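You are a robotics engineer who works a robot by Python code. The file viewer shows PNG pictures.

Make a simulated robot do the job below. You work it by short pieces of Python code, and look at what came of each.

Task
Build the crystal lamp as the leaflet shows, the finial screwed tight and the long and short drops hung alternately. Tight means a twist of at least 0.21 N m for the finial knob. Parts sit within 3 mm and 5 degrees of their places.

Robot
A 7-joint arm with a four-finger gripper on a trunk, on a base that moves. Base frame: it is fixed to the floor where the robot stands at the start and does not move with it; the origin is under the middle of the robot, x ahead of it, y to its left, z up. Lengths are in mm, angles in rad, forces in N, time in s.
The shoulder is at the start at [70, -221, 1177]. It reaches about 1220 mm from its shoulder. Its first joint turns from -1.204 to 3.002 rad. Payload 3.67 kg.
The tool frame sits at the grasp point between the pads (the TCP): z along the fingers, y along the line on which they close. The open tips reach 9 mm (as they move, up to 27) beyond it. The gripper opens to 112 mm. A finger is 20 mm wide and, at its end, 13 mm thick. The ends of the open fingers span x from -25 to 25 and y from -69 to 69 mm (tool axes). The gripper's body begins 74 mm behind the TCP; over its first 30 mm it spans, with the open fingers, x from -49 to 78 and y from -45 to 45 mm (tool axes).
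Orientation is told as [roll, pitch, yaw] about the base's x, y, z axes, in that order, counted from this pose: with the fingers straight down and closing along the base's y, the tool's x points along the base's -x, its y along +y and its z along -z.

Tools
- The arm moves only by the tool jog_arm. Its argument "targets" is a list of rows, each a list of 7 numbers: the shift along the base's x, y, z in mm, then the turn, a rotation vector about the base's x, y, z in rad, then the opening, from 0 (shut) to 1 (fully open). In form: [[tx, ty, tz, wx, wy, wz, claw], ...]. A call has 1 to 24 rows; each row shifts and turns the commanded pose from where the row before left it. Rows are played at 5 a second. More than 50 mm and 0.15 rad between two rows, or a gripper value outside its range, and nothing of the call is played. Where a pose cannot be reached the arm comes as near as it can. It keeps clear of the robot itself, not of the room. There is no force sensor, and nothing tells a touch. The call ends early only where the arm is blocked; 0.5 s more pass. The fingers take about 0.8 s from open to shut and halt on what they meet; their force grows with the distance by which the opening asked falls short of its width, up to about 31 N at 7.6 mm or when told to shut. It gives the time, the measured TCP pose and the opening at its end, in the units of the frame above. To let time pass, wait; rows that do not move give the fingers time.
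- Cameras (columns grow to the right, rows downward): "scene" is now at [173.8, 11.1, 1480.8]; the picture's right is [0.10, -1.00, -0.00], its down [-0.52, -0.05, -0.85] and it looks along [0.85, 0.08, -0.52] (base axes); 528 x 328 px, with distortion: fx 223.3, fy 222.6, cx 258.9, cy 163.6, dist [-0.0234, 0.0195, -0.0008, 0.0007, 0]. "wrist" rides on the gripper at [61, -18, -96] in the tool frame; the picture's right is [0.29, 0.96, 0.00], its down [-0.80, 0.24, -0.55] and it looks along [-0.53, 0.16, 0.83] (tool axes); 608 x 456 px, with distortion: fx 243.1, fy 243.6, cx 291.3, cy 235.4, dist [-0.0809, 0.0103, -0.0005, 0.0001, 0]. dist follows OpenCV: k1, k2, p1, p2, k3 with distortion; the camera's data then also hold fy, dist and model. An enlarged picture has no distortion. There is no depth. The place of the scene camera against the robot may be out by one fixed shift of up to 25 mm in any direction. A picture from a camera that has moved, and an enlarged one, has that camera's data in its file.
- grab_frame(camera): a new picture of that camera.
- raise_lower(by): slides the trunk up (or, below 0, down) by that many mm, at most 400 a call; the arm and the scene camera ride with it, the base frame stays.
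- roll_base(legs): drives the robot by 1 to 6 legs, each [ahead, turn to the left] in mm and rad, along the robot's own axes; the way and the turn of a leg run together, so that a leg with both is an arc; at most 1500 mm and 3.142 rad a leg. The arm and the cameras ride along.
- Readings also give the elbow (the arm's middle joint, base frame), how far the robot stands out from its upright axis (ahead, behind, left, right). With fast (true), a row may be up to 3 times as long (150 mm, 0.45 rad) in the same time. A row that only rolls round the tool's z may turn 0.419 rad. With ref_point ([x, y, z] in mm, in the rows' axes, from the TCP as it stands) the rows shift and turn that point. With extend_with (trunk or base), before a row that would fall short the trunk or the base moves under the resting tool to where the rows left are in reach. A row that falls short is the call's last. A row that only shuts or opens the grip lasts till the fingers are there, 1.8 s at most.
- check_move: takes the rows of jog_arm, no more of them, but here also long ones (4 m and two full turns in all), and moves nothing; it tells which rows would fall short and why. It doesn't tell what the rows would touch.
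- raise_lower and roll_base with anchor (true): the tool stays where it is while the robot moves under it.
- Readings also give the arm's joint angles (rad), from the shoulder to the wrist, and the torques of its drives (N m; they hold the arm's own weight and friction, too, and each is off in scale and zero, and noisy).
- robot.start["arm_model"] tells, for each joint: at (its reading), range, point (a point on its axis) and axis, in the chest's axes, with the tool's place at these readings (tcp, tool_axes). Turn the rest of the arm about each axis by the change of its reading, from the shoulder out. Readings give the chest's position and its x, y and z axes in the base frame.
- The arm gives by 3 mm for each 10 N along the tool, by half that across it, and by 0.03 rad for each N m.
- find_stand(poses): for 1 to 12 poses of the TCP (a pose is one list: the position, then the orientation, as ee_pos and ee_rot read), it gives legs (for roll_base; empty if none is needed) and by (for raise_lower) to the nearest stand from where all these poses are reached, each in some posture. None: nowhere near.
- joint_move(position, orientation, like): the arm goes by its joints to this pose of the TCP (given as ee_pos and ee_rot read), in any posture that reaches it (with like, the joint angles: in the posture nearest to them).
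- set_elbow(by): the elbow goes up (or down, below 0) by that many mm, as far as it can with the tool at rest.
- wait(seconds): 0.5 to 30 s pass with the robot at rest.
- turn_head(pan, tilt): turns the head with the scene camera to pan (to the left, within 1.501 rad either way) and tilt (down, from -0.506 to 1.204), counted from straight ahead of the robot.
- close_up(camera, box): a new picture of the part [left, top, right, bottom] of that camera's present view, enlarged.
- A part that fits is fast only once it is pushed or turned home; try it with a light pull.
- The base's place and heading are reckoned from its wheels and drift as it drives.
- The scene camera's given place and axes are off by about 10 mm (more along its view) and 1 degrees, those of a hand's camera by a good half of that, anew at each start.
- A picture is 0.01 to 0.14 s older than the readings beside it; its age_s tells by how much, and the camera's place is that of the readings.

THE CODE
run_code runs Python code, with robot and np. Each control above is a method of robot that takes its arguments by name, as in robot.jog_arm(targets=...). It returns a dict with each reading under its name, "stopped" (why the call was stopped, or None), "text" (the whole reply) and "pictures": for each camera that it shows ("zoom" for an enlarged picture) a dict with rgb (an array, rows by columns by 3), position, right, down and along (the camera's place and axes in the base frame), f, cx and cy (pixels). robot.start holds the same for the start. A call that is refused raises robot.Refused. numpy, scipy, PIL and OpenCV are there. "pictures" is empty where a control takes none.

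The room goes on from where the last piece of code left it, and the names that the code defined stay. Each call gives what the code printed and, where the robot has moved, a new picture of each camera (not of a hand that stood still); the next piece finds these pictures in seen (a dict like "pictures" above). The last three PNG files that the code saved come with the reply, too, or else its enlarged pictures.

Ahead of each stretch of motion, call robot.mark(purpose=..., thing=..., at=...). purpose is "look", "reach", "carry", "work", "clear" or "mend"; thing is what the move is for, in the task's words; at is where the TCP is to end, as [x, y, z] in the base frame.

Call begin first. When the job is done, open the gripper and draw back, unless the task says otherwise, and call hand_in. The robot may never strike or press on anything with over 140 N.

Request:
begin()

```text
The code runs in /workdir/runs/start0.
t: 0.0
ee_pos: [604.3, -417.1, 1102.8]
ee_rot: [-0.001, 0.001, -0.001]
width: 112.0
joint angles: [2.876, 0.417, -0.133, 2.039, -0.499, -0.829, 0.101]
joint torques: [24.15, -18.17, 8.16, -9.51, 0.36, -0.04, -0.47]
elbow: [228.2, -437.0, 1624.1]
trunk travel left (down, up): [-625.0, 215.0]
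robot x, y, heading: [-1.2, 0.3, -0.001]
stands out: [663.0, 280.0, 300.0, 516.0]
chest position: [-0.4, -0.1, 1176.8]
chest axes: [[1.0, 0.0, -0.0001], [0.0, 1.0, 0.0005], [0.0001, -0.0005, 1.0]]
head pan, tilt: [0.096, 0.546]
at 0 s; pictures: scene, wrist
```

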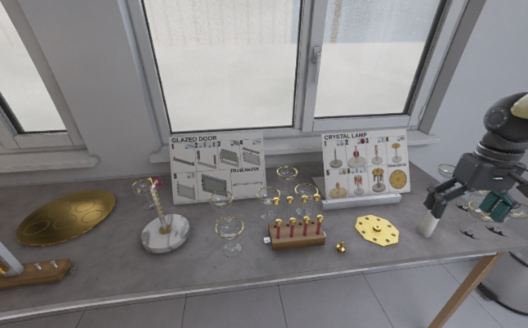

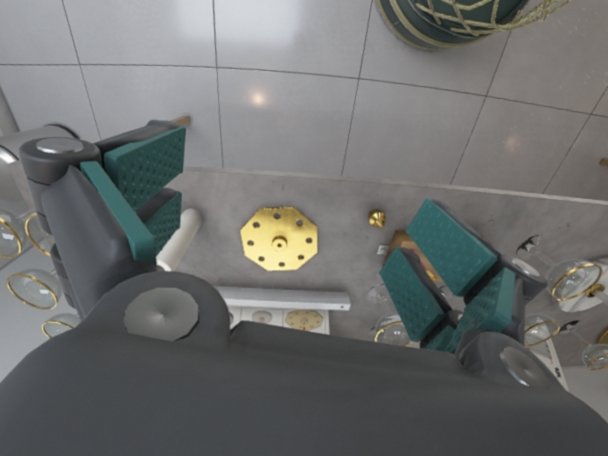

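```python
from PIL import Image
import cv2
print(robot.start.keys())
print(robot.start['arm_model'])
def save(p,name): Image.fromarray(p['rgb']).save(name)
r=robot.close_up(camera='scene',box=[315,122,415,207])
print(r['text']); p=r['pictures']; print(p.keys()); print({k:(v if k!='rgb' else v.shape) for k,v in p['zoom'].items()})
save(p['zoom'],'a.png')
r=robot.close_up(camera='scene',box=[255,185,345,260]);save(r['pictures']['zoom'],'b.png')
r=robot.close_up(camera='scene',box=[120,165,220,265]);save(r['pictures']['zoom'],'c.png')
```

```text
dict_keys(['stopped', 'text', 't', 'ee_pos', 'ee_rot', 'width', 'joint angles', 'joint torques', 'elbow', 'trunk travel left (down, up)', 'robot x, y, heading', 'stands out', 'chest position', 'chest axes', 'head pan, tilt', 'pictures', 'arm_model'])
{'at': [2.877, 0.41713, -0.13334, 2.03837, -0.49899, -0.82903, 0.10071], 'range': [[-1.15192, 2.96706], [-0.40143, 2.56563], [-2.56563, 2.56563], [0.03491, 2.51327], [-2.86234, 2.86234], [-2.00713, 2.00713], [-3.00197, 3.00197]], 'point': [[69.8, -135.6, 0.2], [69.8, -220.9, 0.2], [107.1, -284.1, 137.9], [228.6, -435.9, 447.8], [364.6, -439.8, 367.7], [604.1, -415.7, 147.2], [604.1, -415.7, 92.2]], 'axis': [[0.0, -1.0, 0.0005], [0.9652, -0.0001, -0.2614], [0.239, -0.4048, 0.8826], [0.2334, 0.9063, 0.3525], [0.7337, 0.0738, -0.6755], [0.1005, -0.9949, 0.0005], [0.0002, -0.0005, -1.0]], 'slides': [False, False, False, False, False, False, False], 'tcp': [604.1, -415.8, -74.3], 'tool_axes': [[-1.0, 0.0, -0.0002], [0.0, 1.0, -0.0005], [0.0002, -0.0005, -1.0]]}
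3.83 times; it has an f, cx and cy of its own
dict_keys(['zoom'])
{'position': array([ 173.8,   11.1, 1480.8]), 'right': array([ 9.510e-02, -9.955e-01, -5.000e-04]), 'down': array([-0.5167, -0.049 , -0.8547]), 'along': array([ 0.8508,  0.0816, -0.5191]), 'f': 854.9, 'cx': -144.2, 'cy': 160.2, 'age_s': 0.031, 'rgb': (328, 528, 3)}
at 0 s; pictures: a.png, b.png, c.png
```

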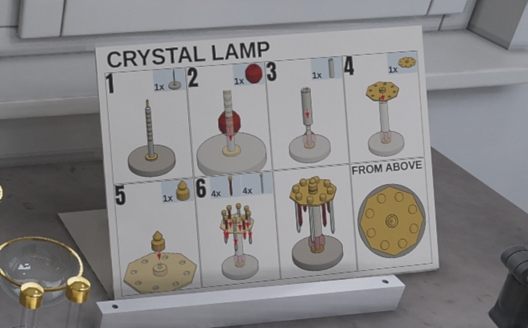

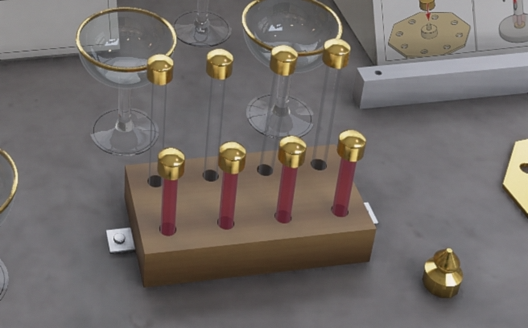

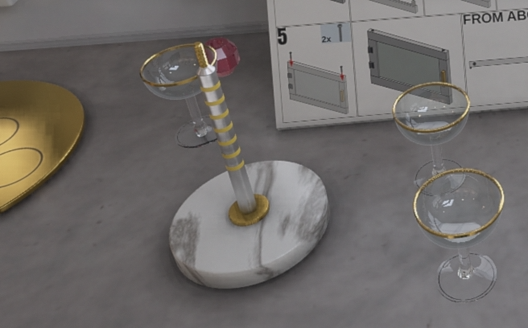

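```python
def cu(box,name,cam='scene',sc=2):
    r=robot.close_up(camera=cam,box=box); p=r['pictures']['zoom']
    im=Image.fromarray(p['rgb']); 
    if sc!=1: im=im.resize((im.width*sc,im.height*sc),Image.LANCZOS)
    im.save(name); return p
cu([320,133,375,172],'a.png')
cu([360,130,415,170],'b.png')
cu([322,162,378,200],'c.png')
```

```text
at 0 s; pictures: a.png, b.png, c.png
```

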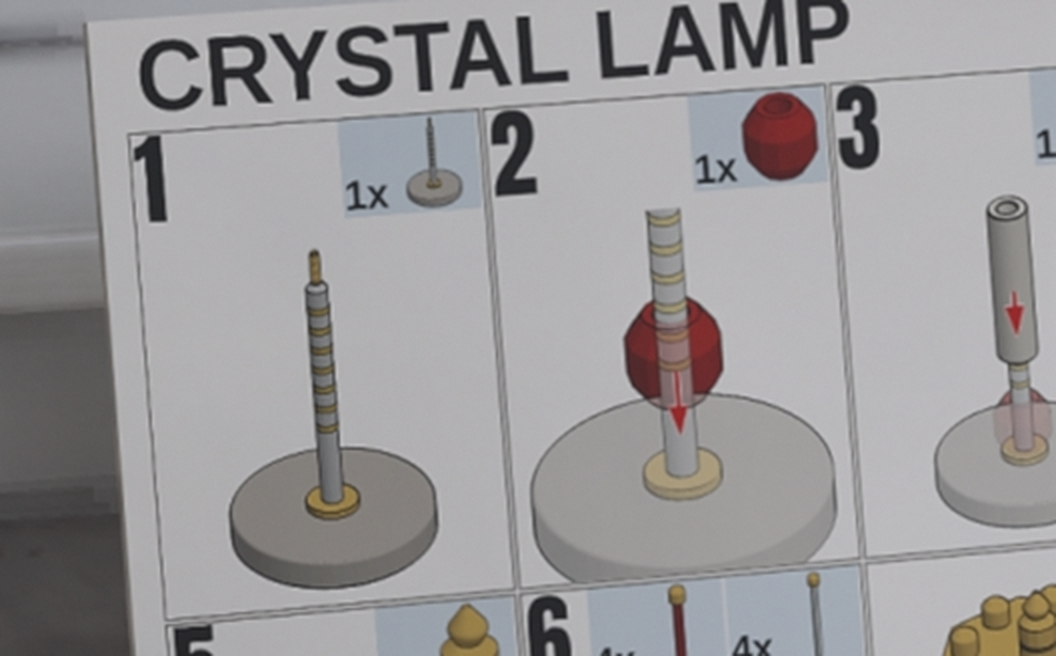

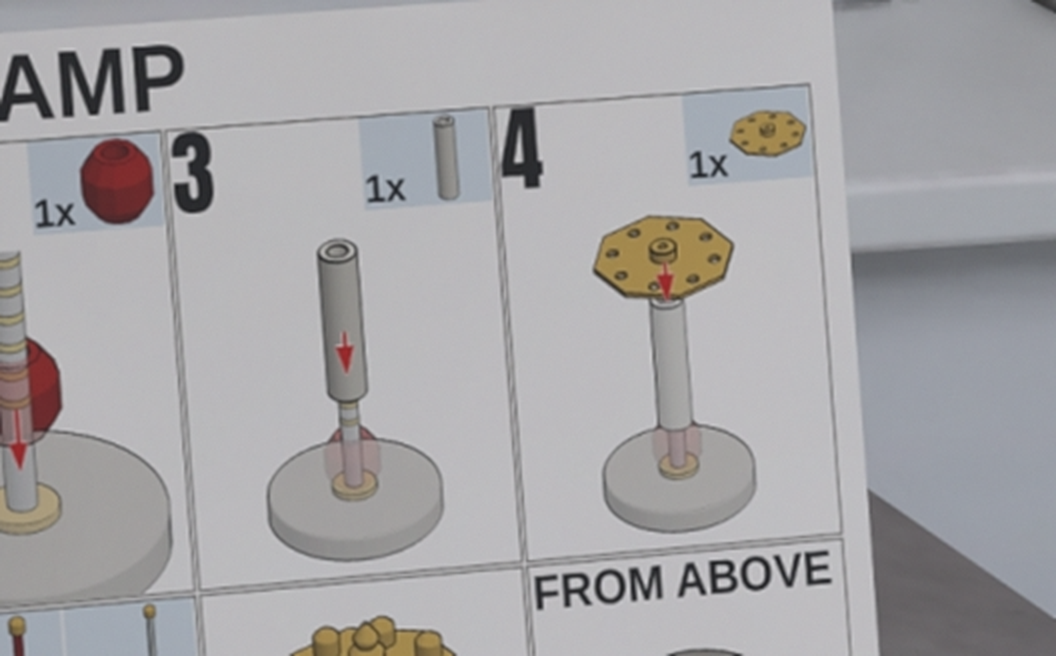

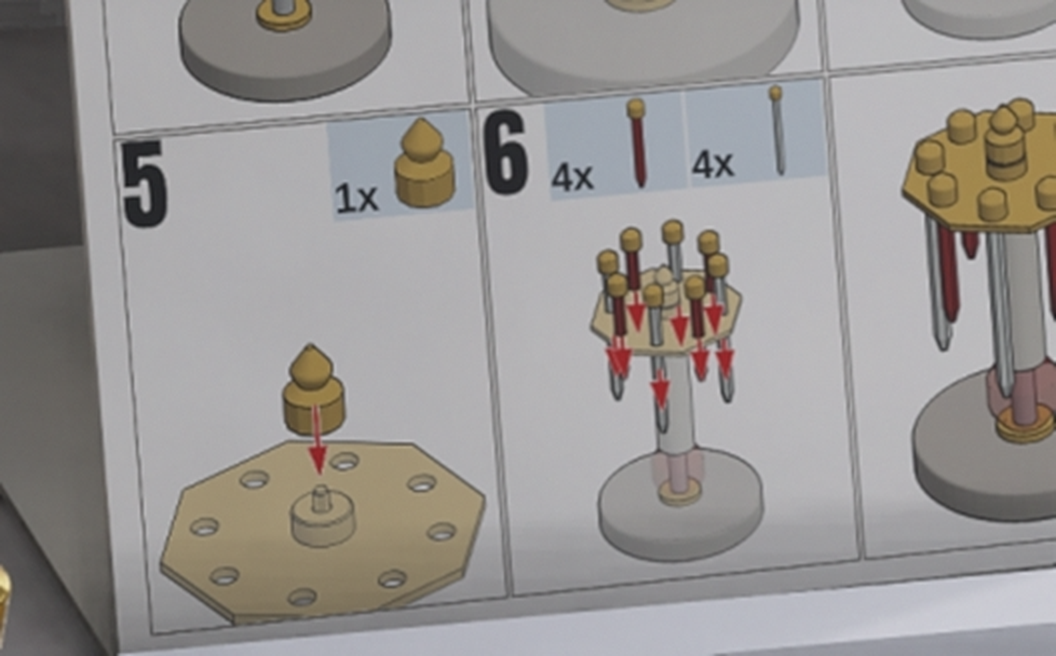

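```python
cu([360,160,415,198],'a.png')
cu([340,195,450,265],'b.png')
cu([125,165,185,205],'c.png')
```

```text
at 0 s; pictures: a.png, b.png, c.png
```

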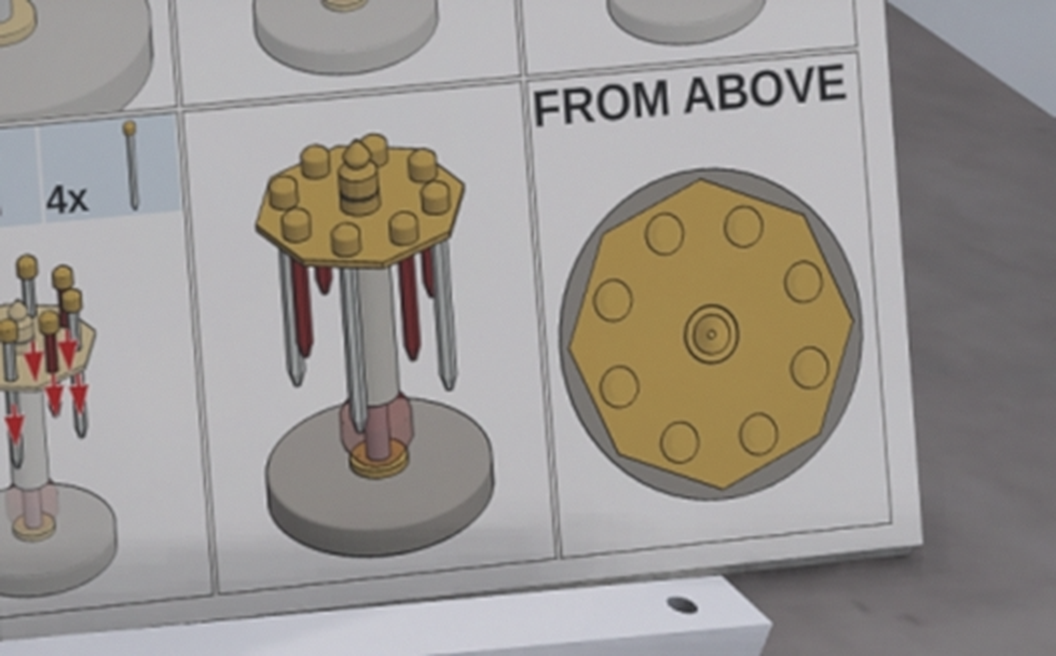

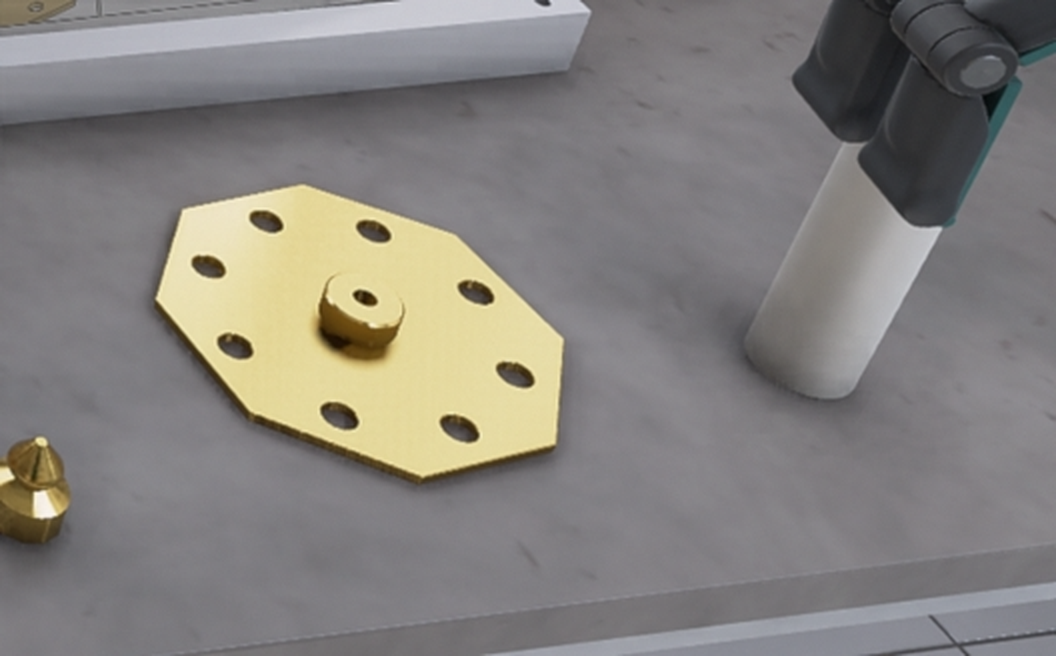

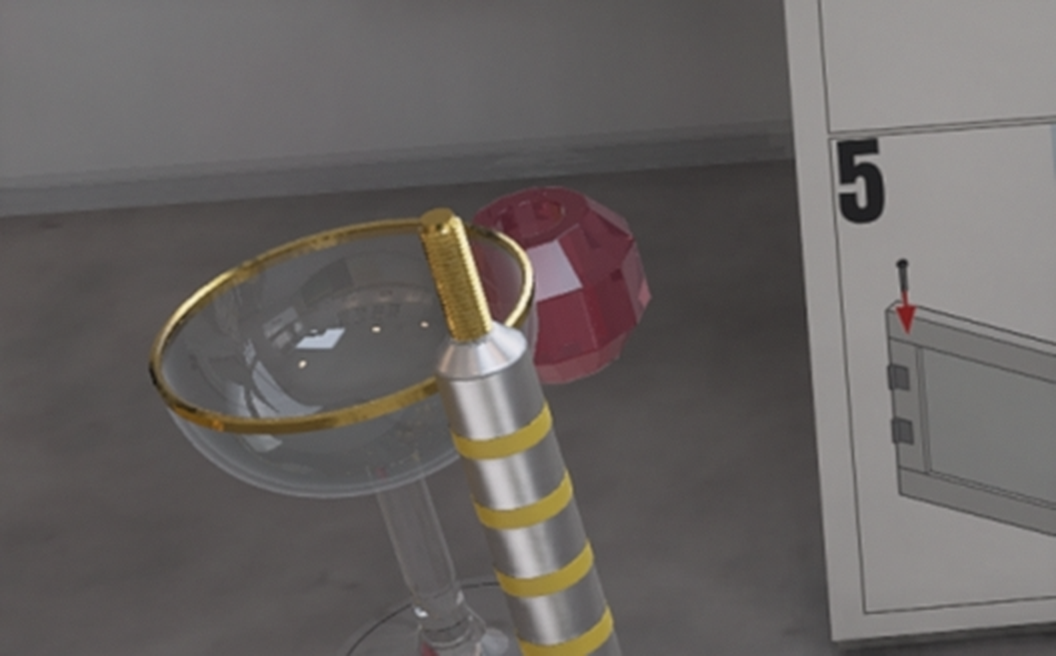

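```python
cu([90,140,300,280],'a.png')
cu([230,140,440,280],'b.png')
cu([380,140,528,280],'c.png')
```

```text
at 0 s; pictures: a.png, b.png, c.png
```

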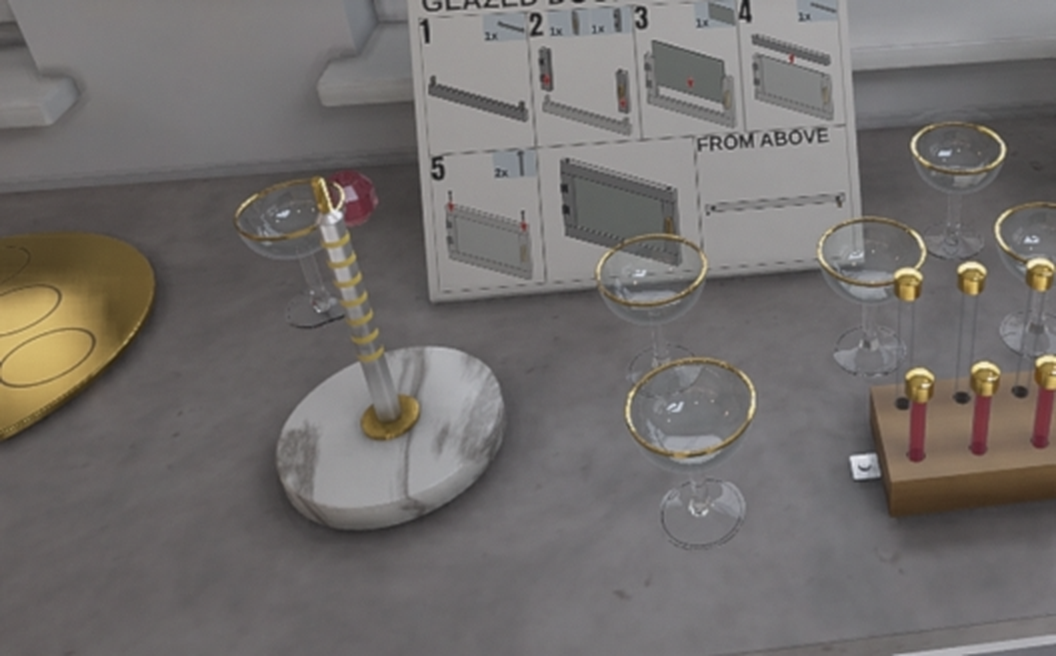

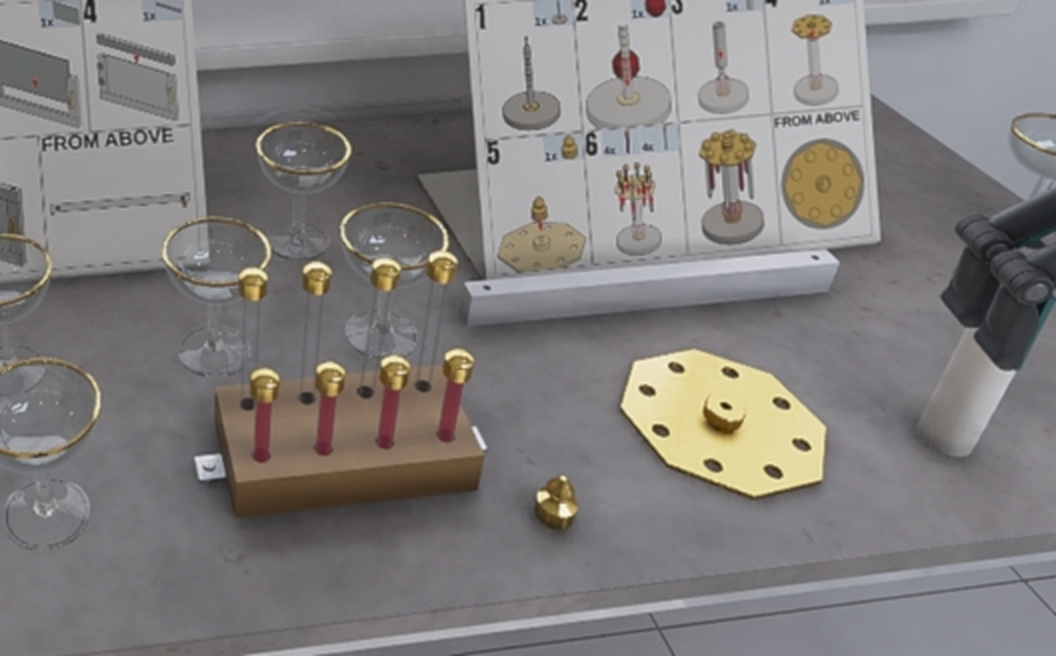

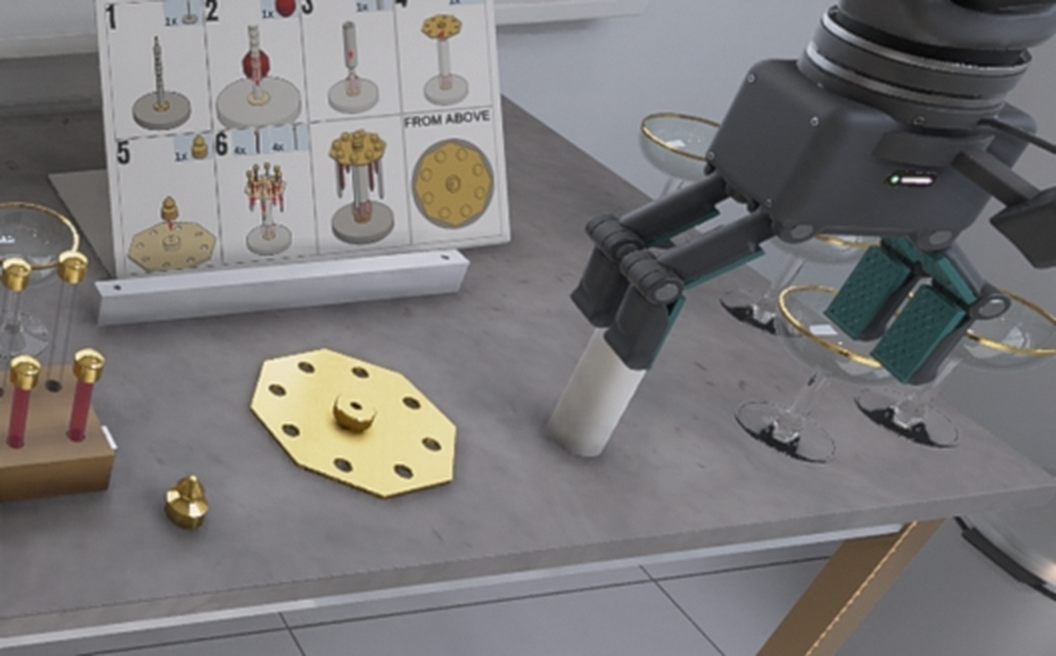

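```python
pw1=cu([220,180,340,290],'a.png','wrist')
pw2=cu([340,180,460,290],'b.png','wrist')
pw3=cu([130,180,250,290],'c.png','wrist')
print({k:(v if k!='rgb' else v.shape) for k,v in pw1.items()})
print({k:(v if k!='rgb' else v.shape) for k,v in robot.start['pictures']['wrist'].items()})
print({k:(v if k!='rgb' else v.shape) for k,v in robot.start['pictures']['scene'].items()})
```

```text
{'position': array([ 542.5, -434.9, 1200.4]), 'right': array([-0.2878,  0.9577,  0.0013]), 'down': array([0.7975, 0.2389, 0.5541]), 'along': array([ 0.5303,  0.1604, -0.8325]), 'f': 995.4, 'cx': 351.0, 'cy': 228.5, 'age_s': 0.031, 'rgb': (454, 608, 3)}
{'position': array([ 542.5, -434.9, 1200.4]), 'right': array([-0.2878,  0.9577,  0.0013]), 'down': array([0.7975, 0.2389, 0.5541]), 'along': array([ 0.5303,  0.1604, -0.8325]), 'f': 243.1, 'cx': 291.3, 'cy': 235.4, 'fy': 243.6, 'dist': array([-0.0809,  0.0103, -0.0005,  0.0001,  0.    ]), 'model': 'radial', 'age_s': 0.031, 'rgb': (456, 608, 3)}
{'position': array([ 173.8,   11.1, 1480.8]), 'right': array([ 9.510e-02, -9.955e-01, -5.000e-04]), 'down': array([-0.5167, -0.049 , -0.8547]), 'along': array([ 0.8508,  0.0816, -0.5191]), 'f': 223.3, 'cx': 258.9, 'cy': 163.6, 'fy': 222.6, 'dist': array([-0.0234,  0.0195, -0.0008,  0.0007,  0.    ]), 'model': 'radial', 'age_s': 0.031, 'rgb': (328, 528, 3)}
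at 0 s; pictures: a.png, b.png, c.png
```

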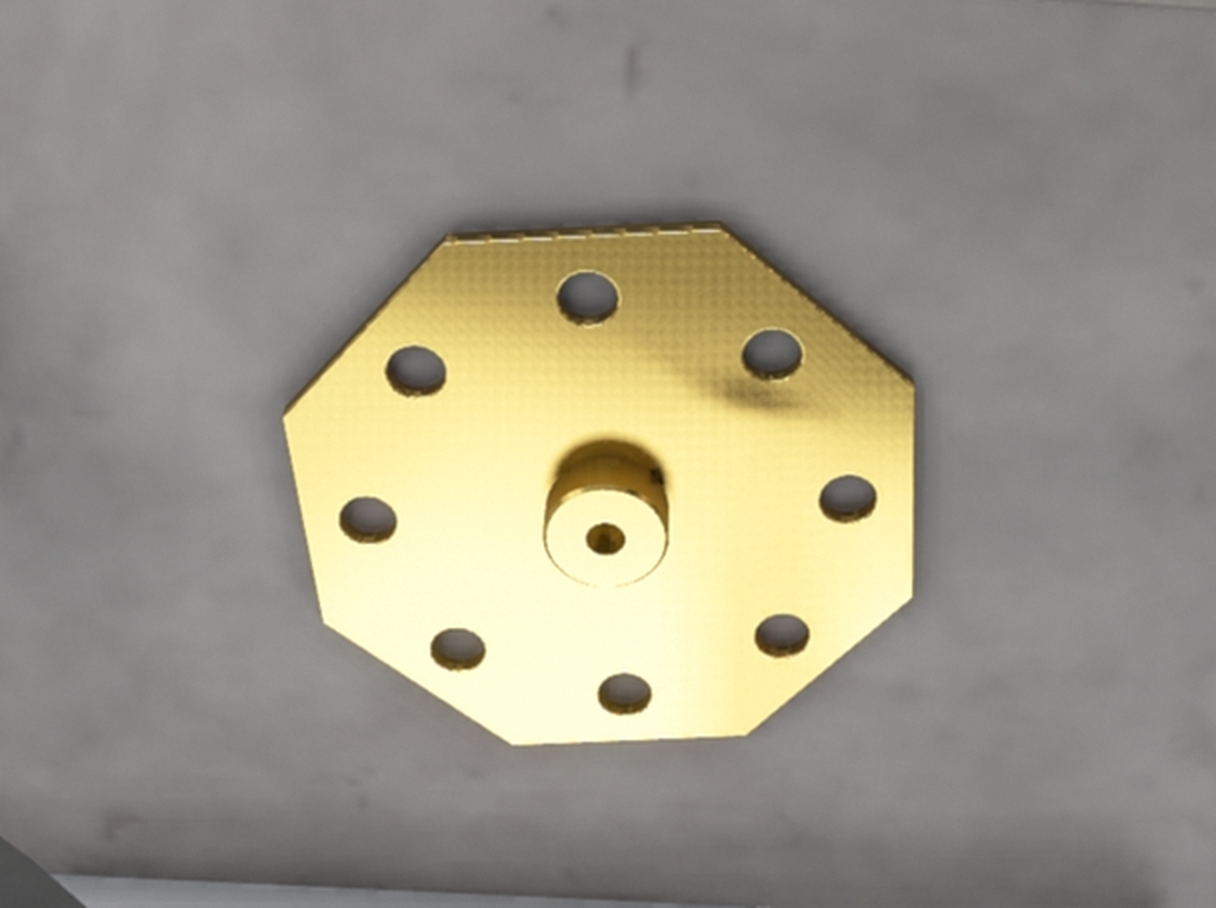

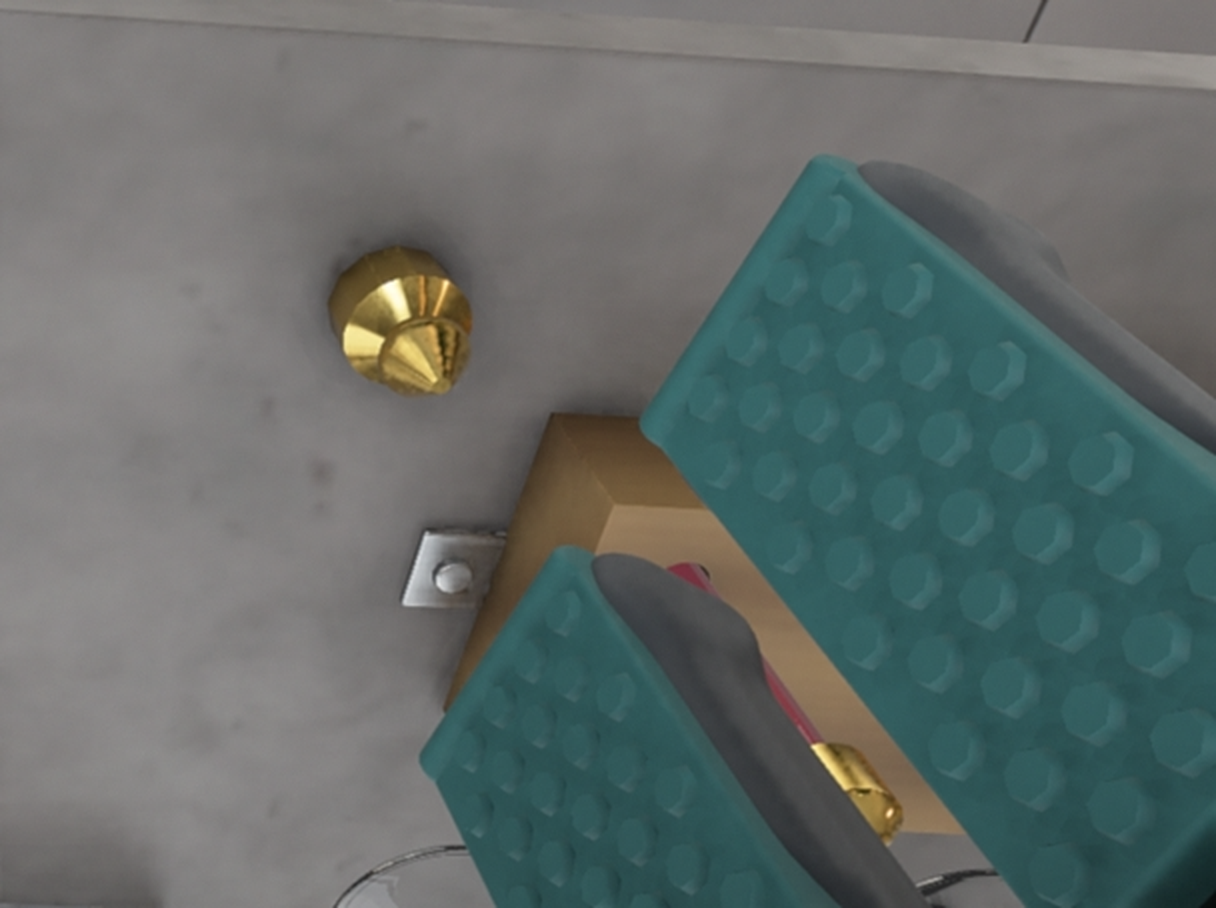

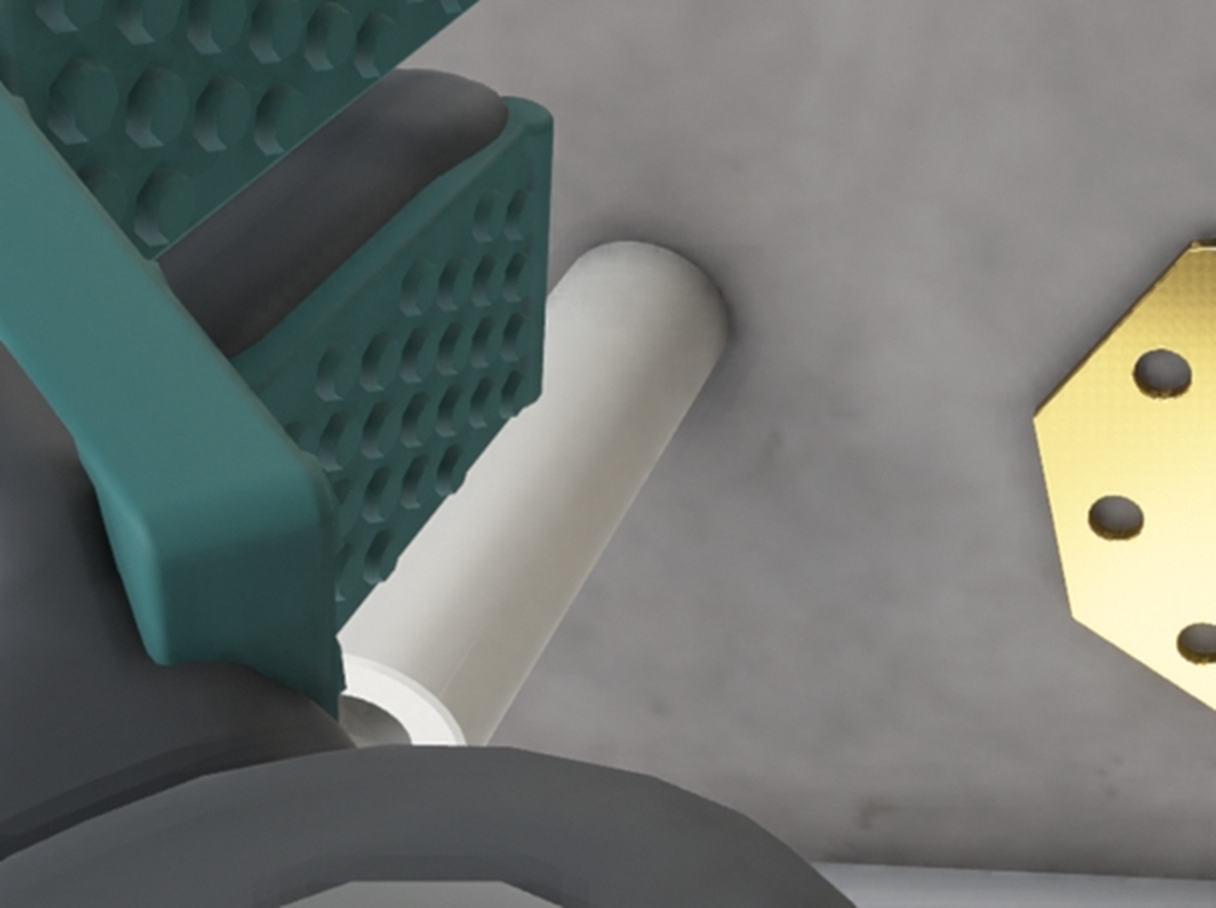

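```python
from scipy.spatial.transform import Rotation as Rot
from scipy.optimize import least_squares
np.set_printoptions(precision=2,suppress=True,linewidth=160)
def ray(p,u,v,sc=1):
    if sc!=1: u=(u+0.5)/sc-0.5; v=(v+0.5)/sc-0.5
    if 'dist' in p and p['dist'] is not None:
        K=np.array([[p['f'],0,p['cx']],[0,p.get('fy',p['f']),p['cy']],[0,0,1.]])
        x,y=cv2.undistortPointsIter(np.array([[[u,v]]],float),K,np.array(p['dist']),None,None,(3,100,1e-9))[0,0]
    else:
        x=(u-p['cx'])/p['f'];y=(v-p['cy'])/p['f']
    d=np.array(p['along'])+x*np.array(p['right'])+y*np.array(p['down'])
    return np.array(p['position'],float),d/np.linalg.norm(d)
def hit(r,z):
    o,d=r; return o+d*(z-o[2])/d[2]
def tri(*rs):
    A=np.zeros((3,3));b=np.zeros(3)
    for o,d in rs:
        M=np.eye(3)-np.outer(d,d);A+=M;b+=M@o
    X=np.linalg.solve(A,b)
    return X,[round(float(np.linalg.norm(np.cross(X-o,d))),1) for o,d in rs]
def proj(p,X,sc=1):
    X=np.atleast_2d(np.array(X,float))-p['position']
    x=X@p['right']/(X@p['along']);y=X@p['down']/(X@p['along'])
    if 'dist' in p:
        k1,k2,p1,p2,k3=p['dist'];r2=x*x+y*y;s=1+k1*r2+k2*r2**2+k3*r2**3
        x,y=x*s+2*p1*x*y+p2*(r2+2*x*x),y*s+p1*(r2+2*y*y)+2*p2*x*y
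    uv=np.c_[x*p['f']+p['cx'],y*p.get('fy',p['f'])+p['cy']]
    return (uv+0.5)*sc-0.5
ps1=cu([340,195,450,265],'/tmp/x.png')
S=[(208,265),(265,221),(373,230),(476,292),(515,374),(459,427),(339,415),(235,345)]
W=[(588,296),(772,353),(848,497),(782,634),(624,692),(457,648),(368,519),(416,370)]
for k in range(8):
    res=[tri(ray(ps1,*S[i],2),ray(pw1,*W[(i+k)%8],2)) for i in range(8)]
    print(k,np.mean([r[1][0] for r in res]),np.std([r[0][2] for r in res]),np.mean([r[0] for r in res],0))
print(tri(ray(ps1,365,297,2),ray(pw1,605,539,2)))
print(tri(ray(ps1,40,440,2),ray(pw2,440,386,2)))
```

```text
0 28.099999999999998 97.81854177323994 [ 802.79 -382.06  823.53]
1 20.975 73.15657628679263 [ 799.82 -380.38  825.93]
2 11.524999999999999 38.37056573389357 [ 800.42 -378.83  827.16]
3 3.3125 2.502854736812496 [ 804.28 -378.36  826.43]
4 11.412500000000001 41.45487462073349 [ 809.18 -379.2   824.14]
5 20.075 76.36235717933174 [ 812.25 -380.83  821.64]
6 28.0875 100.15688302361853 [ 811.62 -382.34  820.47]
7 28.8125 107.95281587198329 [ 807.68 -382.87  821.26]
(array([ 804.45, -378.55,  838.31]), [3.4, 3.4])
(array([ 705.27, -225.27,  854.71]), [3.5, 3.5])
at 0 s; pictures: x.png
```

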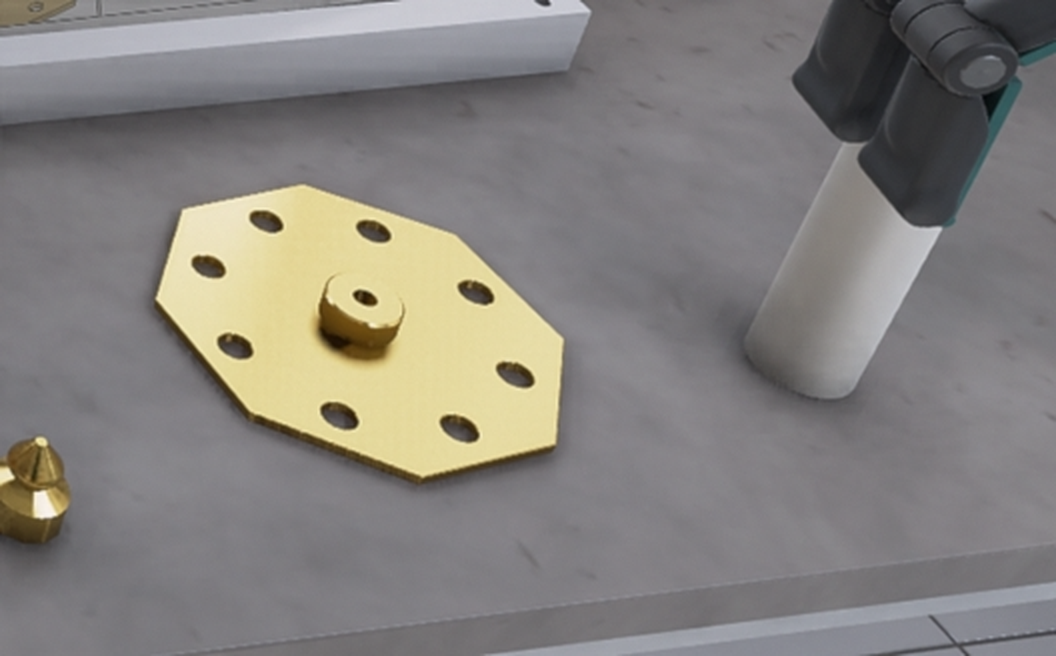

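```python
ZT=822
pA=cu([90,140,300,280],'/tmp/x.png');pB=cu([230,140,440,280],'/tmp/x.png');pC=cu([380,140,528,280],'/tmp/x.png')
for n,p,u,v,z in [('base collar',pA,389,415,ZT+25),('base front bottom',pA,370,529,ZT),('ball',pA,348,197,ZT+25),('glass by ball foot',pA,318,308,ZT),
 ('glassA foot',pA,703,513,ZT),('glassB foot',pA,660,370,ZT),('glassC',pA,868,350,ZT),('glassD',pA,950,242,ZT),('glassE',pB,381,335,ZT),
 ('leaflet1 L',pA,431,301,ZT),('leaflet1 R',pB,206,266,ZT),('leaflet2 R',pB,880,241,ZT),('rack FL',pB,236,516,ZT),('rack FR',pB,478,490,ZT),('finial',pB,555,514,ZT),('sleeve',pB,948,437,ZT),
 ('wall',pA,200,180,ZT),('wall2',pB,300,120,ZT),('edge',pB,500,595,ZT),('glassF',pC,785,430,ZT),('glassG',pC,905,418,ZT),('glassH',pC,755,308,ZT)]:
    print(n,hit(ray(p,u,v,2),z))
def vert(r,xy):
    o,d=r; t=np.dot(np.array(xy)-o[:2],d[:2])/np.dot(d[:2],d[:2]); return o+t*d
b=hit(ray(pA,389,415,2),ZT+25)
print('rod top',vert(ray(pA,319,180,2),b[:2]),vert(ray(pA,329,210,2),b[:2]))
g=hit(ray(pA,703,513,2),ZT);print('glass top',vert(ray(pA,690,408,2),g[:2]))
g=hit(ray(pA,318,308,2),ZT);print('glass top',vert(ray(pA,286,210,2),g[:2]))
pr=cu([255,185,345,260],'b.png')
pb=cu([120,165,220,265],'c.png')
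pball=cu([140,168,180,198],'a.png')
```

```text
base collar [715.93 413.46 847.  ]
base front bottom [631.33 393.63 822.  ]
ball [993.81 589.43 847.  ]
glass by ball foot [855.56 554.3  822.  ]
glassA foot [668.17 152.42 822.  ]
glassB foot [808.27 218.37 822.  ]
glassC [849.5   40.29 822.  ]
glassD [1009.79  -32.9   822.  ]
glassE [ 883.25 -109.36  822.  ]
leaflet1 L [874.83 453.43 822.  ]
leaflet1 R [964.26  54.19 822.  ]
leaflet2 R [1067.76 -622.37  822.  ]
rack FL [679.54  12.46 822.  ]
rack FR [ 720.29 -170.34  822.  ]
finial [ 703.8  -224.13  822.  ]
sleeve [ 808.41 -554.9   822.  ]
wall [1041.17  790.46  822.  ]
wall2 [1246.08  -40.05  822.  ]
edge [ 632.78 -171.95  822.  ]
glassF [ 831.65 -725.91  822.  ]
glassG [ 854.49 -832.94  822.  ]
glassH [ 984.6  -801.14  822.  ]
rod top [ 717.23  411.71 1073.86] [ 717.46  411.39 1048.31]
glass top [667.63 154.29 933.54]
glass top [856.1  553.62 935.19]
at 0 s; pictures: b.png, c.png, a.png
```

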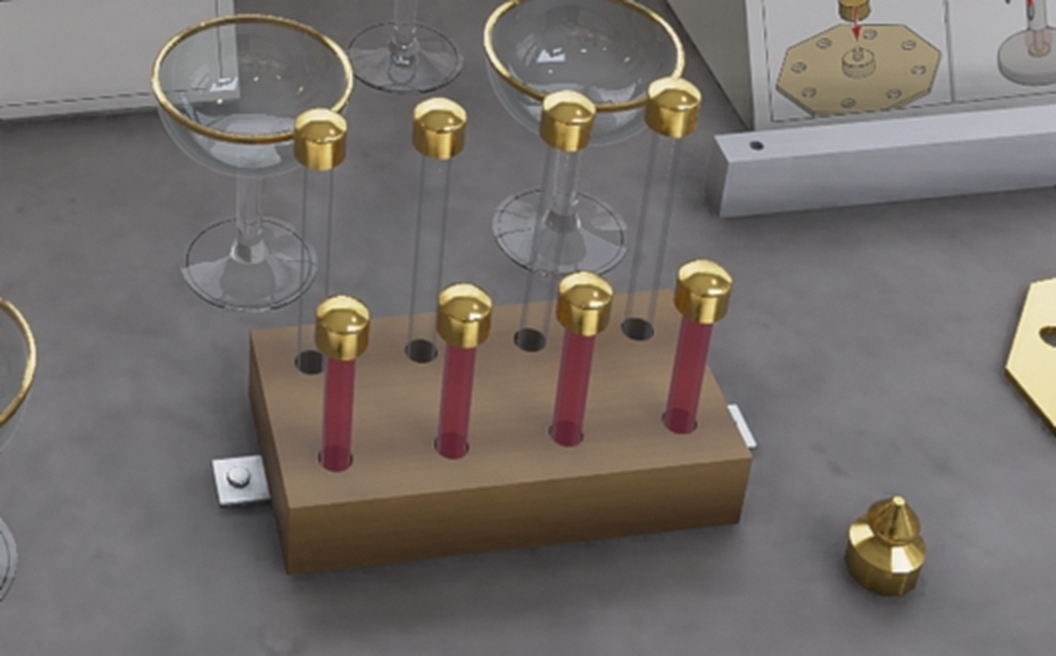

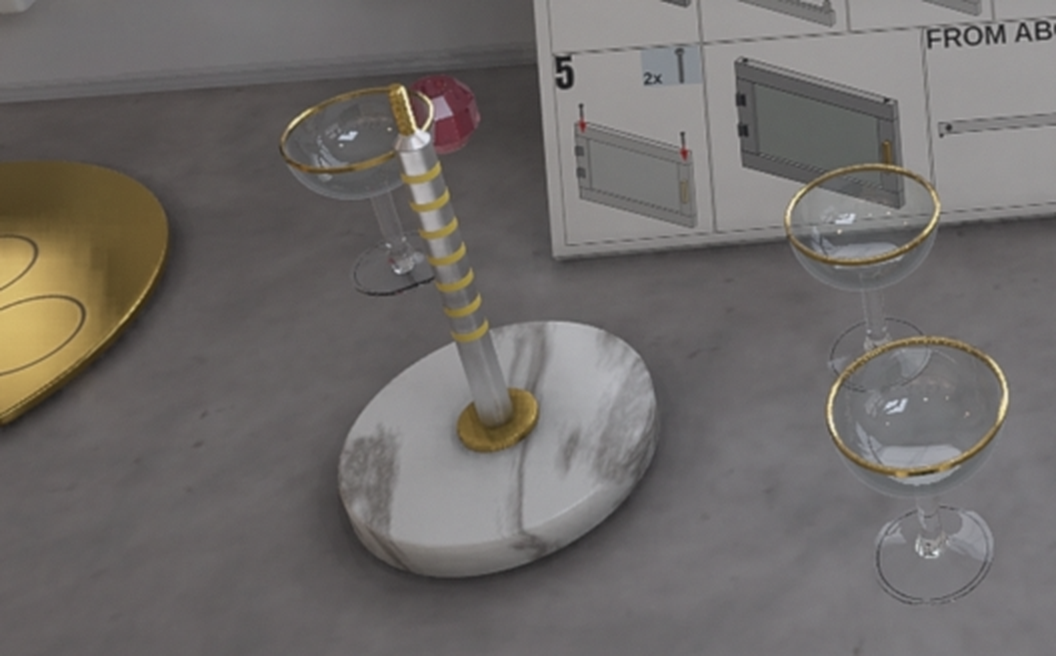

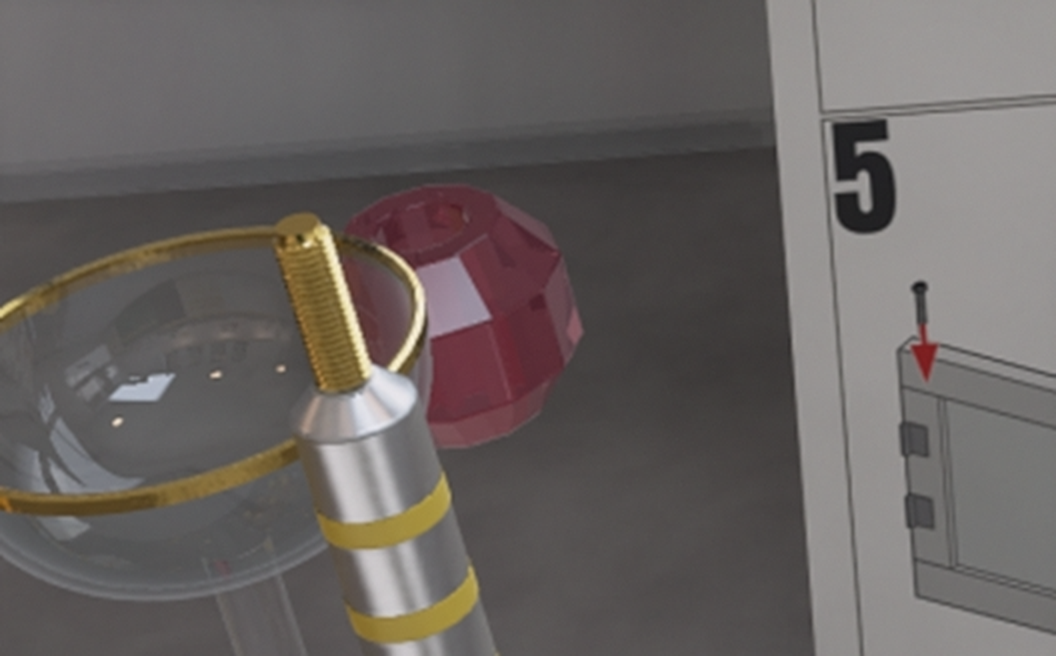

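```python
pw0=robot.start['pictures']['wrist'];ps0=robot.start['pictures']['scene']
print(hit(ray(pw0,430,45),0),hit(ray(pw0,430,45),200),hit(ray(pw0,380,0),0))
pf=cu([330,0,600,150],'a.png','wrist',1)
pl=cu([0,100,230,300],'b.png')
pw4=cu([480,200,608,400],'c.png','wrist')
N=np.array([0.976,0.218,0]);T=np.array([-0.218,0.976,0])
def nt(X): return np.array([X@N,X@T,X[2]])
for u,v in [(100,283),(0,302),(250,283),(400,267),(500,250)]: print(nt(hit(ray(ps0,u,v),ZT)))
```

```text
[246.24  72.5    0.  ] [295.6  -12.04 200.  ] [ 181.34 -189.17    0.  ]
[614.08 403.68 822.  ]
[597.25 648.39 822.  ]
[558.46 -47.77 822.  ]
[ 550.36 -533.13  822.  ]
[ 570.66 -915.23  822.  ]
at 0 s; pictures: a.png, b.png, c.png
```

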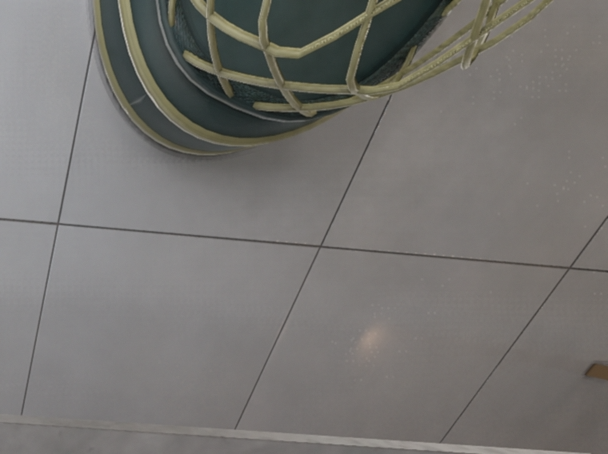

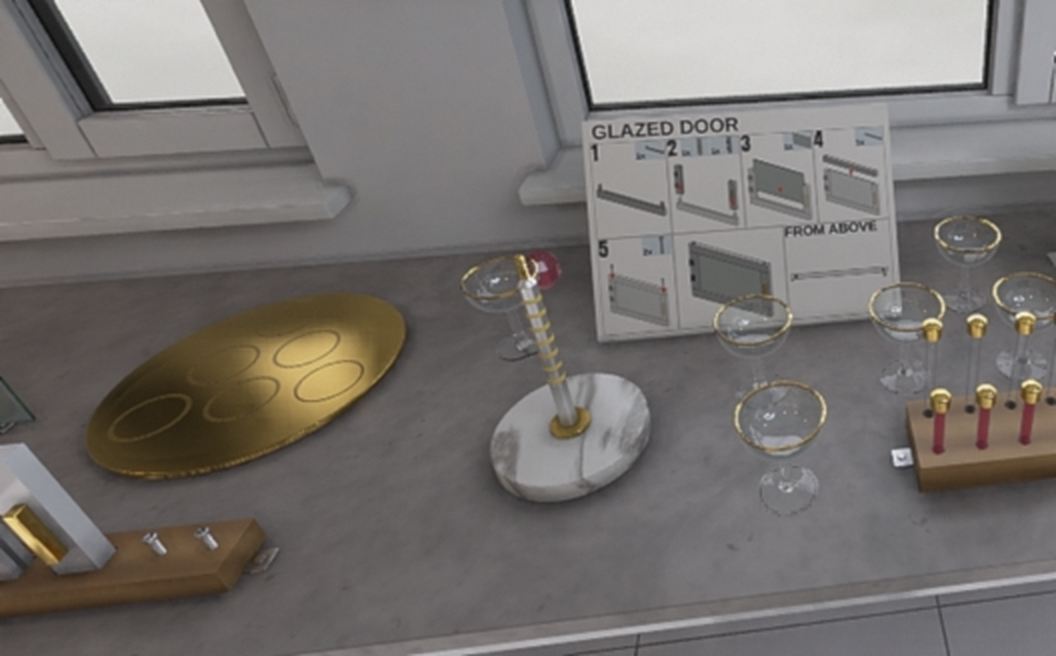

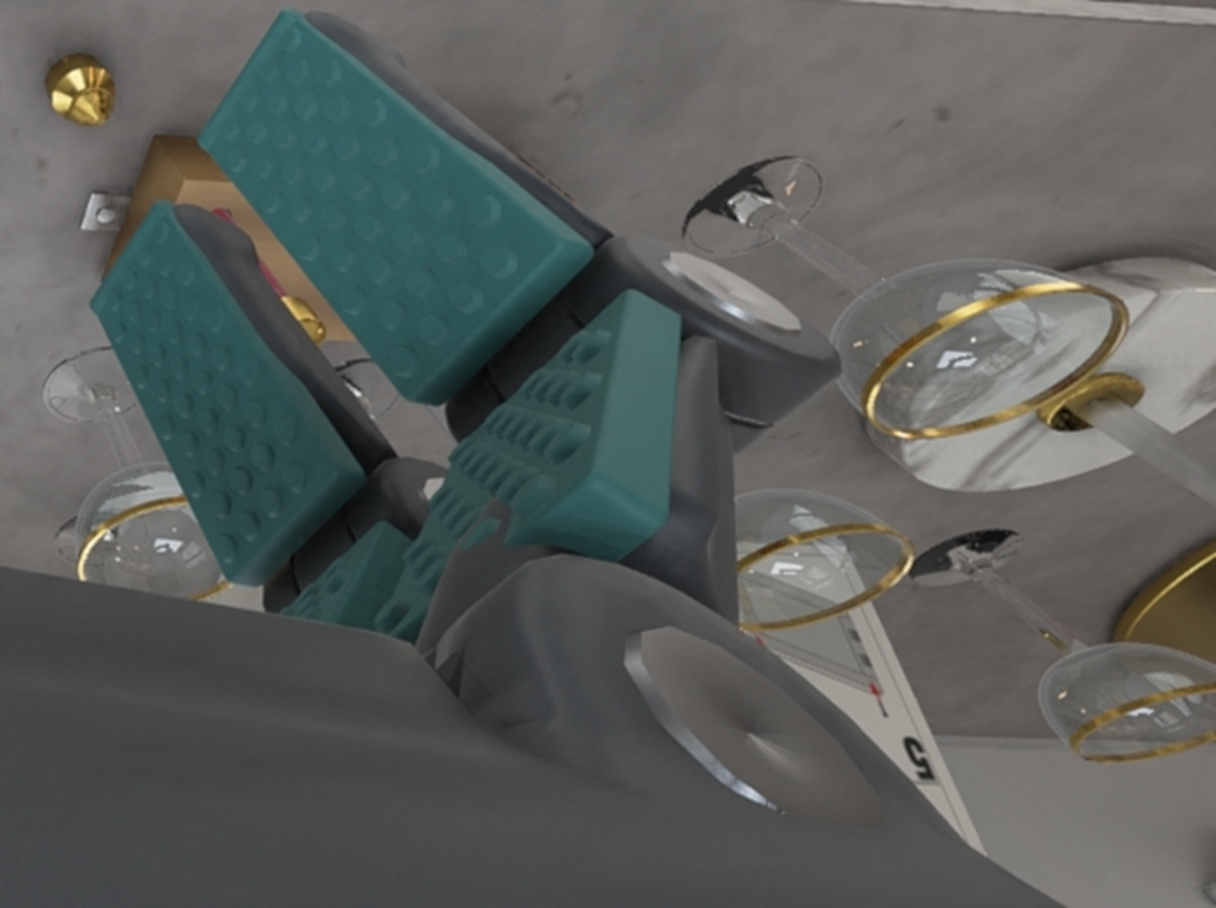

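```python
for n,u,v,z in [('pan R',405,320,ZT+10),('pan back',340,293,ZT+10),('pan front',150,477,ZT+10),('pan L',88,440,ZT+10),('pan c',250,385,ZT+10),('edge',400,650,ZT),('edge',1050,567,ZT),('wall',300,268,ZT),('wall',580,243,ZT),('wall',1030,205,ZT),('leafL',599,341,ZT),('leafR',900,312,ZT)]:
    print(n,nt(hit(ray(pl,u,v,2),z)))
def hitn(r,n):
    o,d=r; return o+d*(n-o@N)/(d@N)
def hitt(r,t):
    o,d=r; return o+d*(t-o@T)/(d@T)
print('leaf top',nt(hitt(ray(pl,582,121,2),251)))
print('sill',nt(hitn(ray(pl,520,195,2),1150)),nt(hitn(ray(pl,350,200,2),1150)),nt(hitn(ray(pl,535,205,2),1200)))
print('ball',pball['f'],[nt(hit(ray(pball,*q,2),ZT+25)) for q in [(583,325),(445,315)]])
d=np.linalg.norm(hit(ray(pball,445,315,2),ZT+25)-pball['position'])
def ang(a,b): return np.arccos(np.clip(a[1]@b[1],-1,1))
print(d, d*ang(ray(pball,425,185,2),ray(pball,470,447,2)), d*ang(ray(pball,583,325,2),ray(pball,448,316,2)))
d=np.linalg.norm(np.array([717,411,1040])-pball['position']);print('rod',d*ang(ray(pball,297,432,2),ray(pball,422,398,2)),'stud',d*ang(ray(pball,297,310,2),ray(pball,350,296,2)))
print('plate',[np.linalg.norm(hit(ray(pw1,*a,2),z)-hit(ray(pw1,*b,2),z)) for a,b,z in [((368,519),(848,497),826),((340,519),(397,519),826),((544,539),(667,539),838),((586,539),(625,539),838),((305,520),(914,492),826)]])
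am=robot.start['arm_model']
AT=np.array(am['at']);RG=np.array(am['range']);PT=np.array(am['point']);AX=np.array(am['axis']);AX/=np.linalg.norm(AX,axis=1)[:,None]
TCP0=np.array(am['tcp']);R0=np.array(am['tool_axes']).T
def fk(q):
    R=np.eye(3);t=np.zeros(3);pts=[];axs=[]
    for i in range(7):
        pts.append(R@PT[i]+t);axs.append(R@AX[i])
        Ri=Rot.from_rotvec(AX[i]*(q[i]-AT[i])).as_matrix()
        t=R@(PT[i]-Ri@PT[i])+t;R=R@Ri
    return R@TCP0+t,R@R0,np.array(pts),np.array(axs)
RD=np.diag([-1.,1,-1])
def Rof(rpy): return Rot.from_euler('xyz',rpy).as_matrix()@RD
def rpyof(R): return Rot.from_matrix(R@RD.T).as_euler('xyz')
print(robot.check_move(targets=[[0,0,50,0,0,0,1]])['text'])
```

```text
pan R [1020.39  521.    832.  ]
pan back [1095.94  640.09  832.  ]
pan front [779.83 681.73 832.  ]
pan L [843.62 787.7  832.  ]
pan c [913.54 657.9  832.  ]
edge [562.92 344.15 822.  ]
edge [ 566.69 -245.02  822.  ]
wall [1184.73  743.07  822.  ]
wall [1202.15  329.46  822.  ]
wall [1227.05 -432.03  822.  ]
leafL [954.71 251.6  822.  ]
leafR [ 964.38 -159.7   822.  ]
leaf top [1096.38  251.   1081.06]
sill [1150.    377.88  945.8 ] [1150.    608.25  954.3 ] [1200.    380.92  899.13]
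ball 2416.5 [array([1087.85,  326.13,  847.  ]), array([1095.56,  357.41,  847.  ])]
1184.179678471696 58.93338445605567 27.620733702389543
rod 17.394759382483432 stud 7.349353456203572
plate [np.float64(110.6118239784619), np.float64(13.139960823324746), np.float64(27.64497117090307), np.float64(8.76547864455835), np.float64(140.2431120939863)]
every row is in reach
at 0 s; pictures: scene, wrist
```

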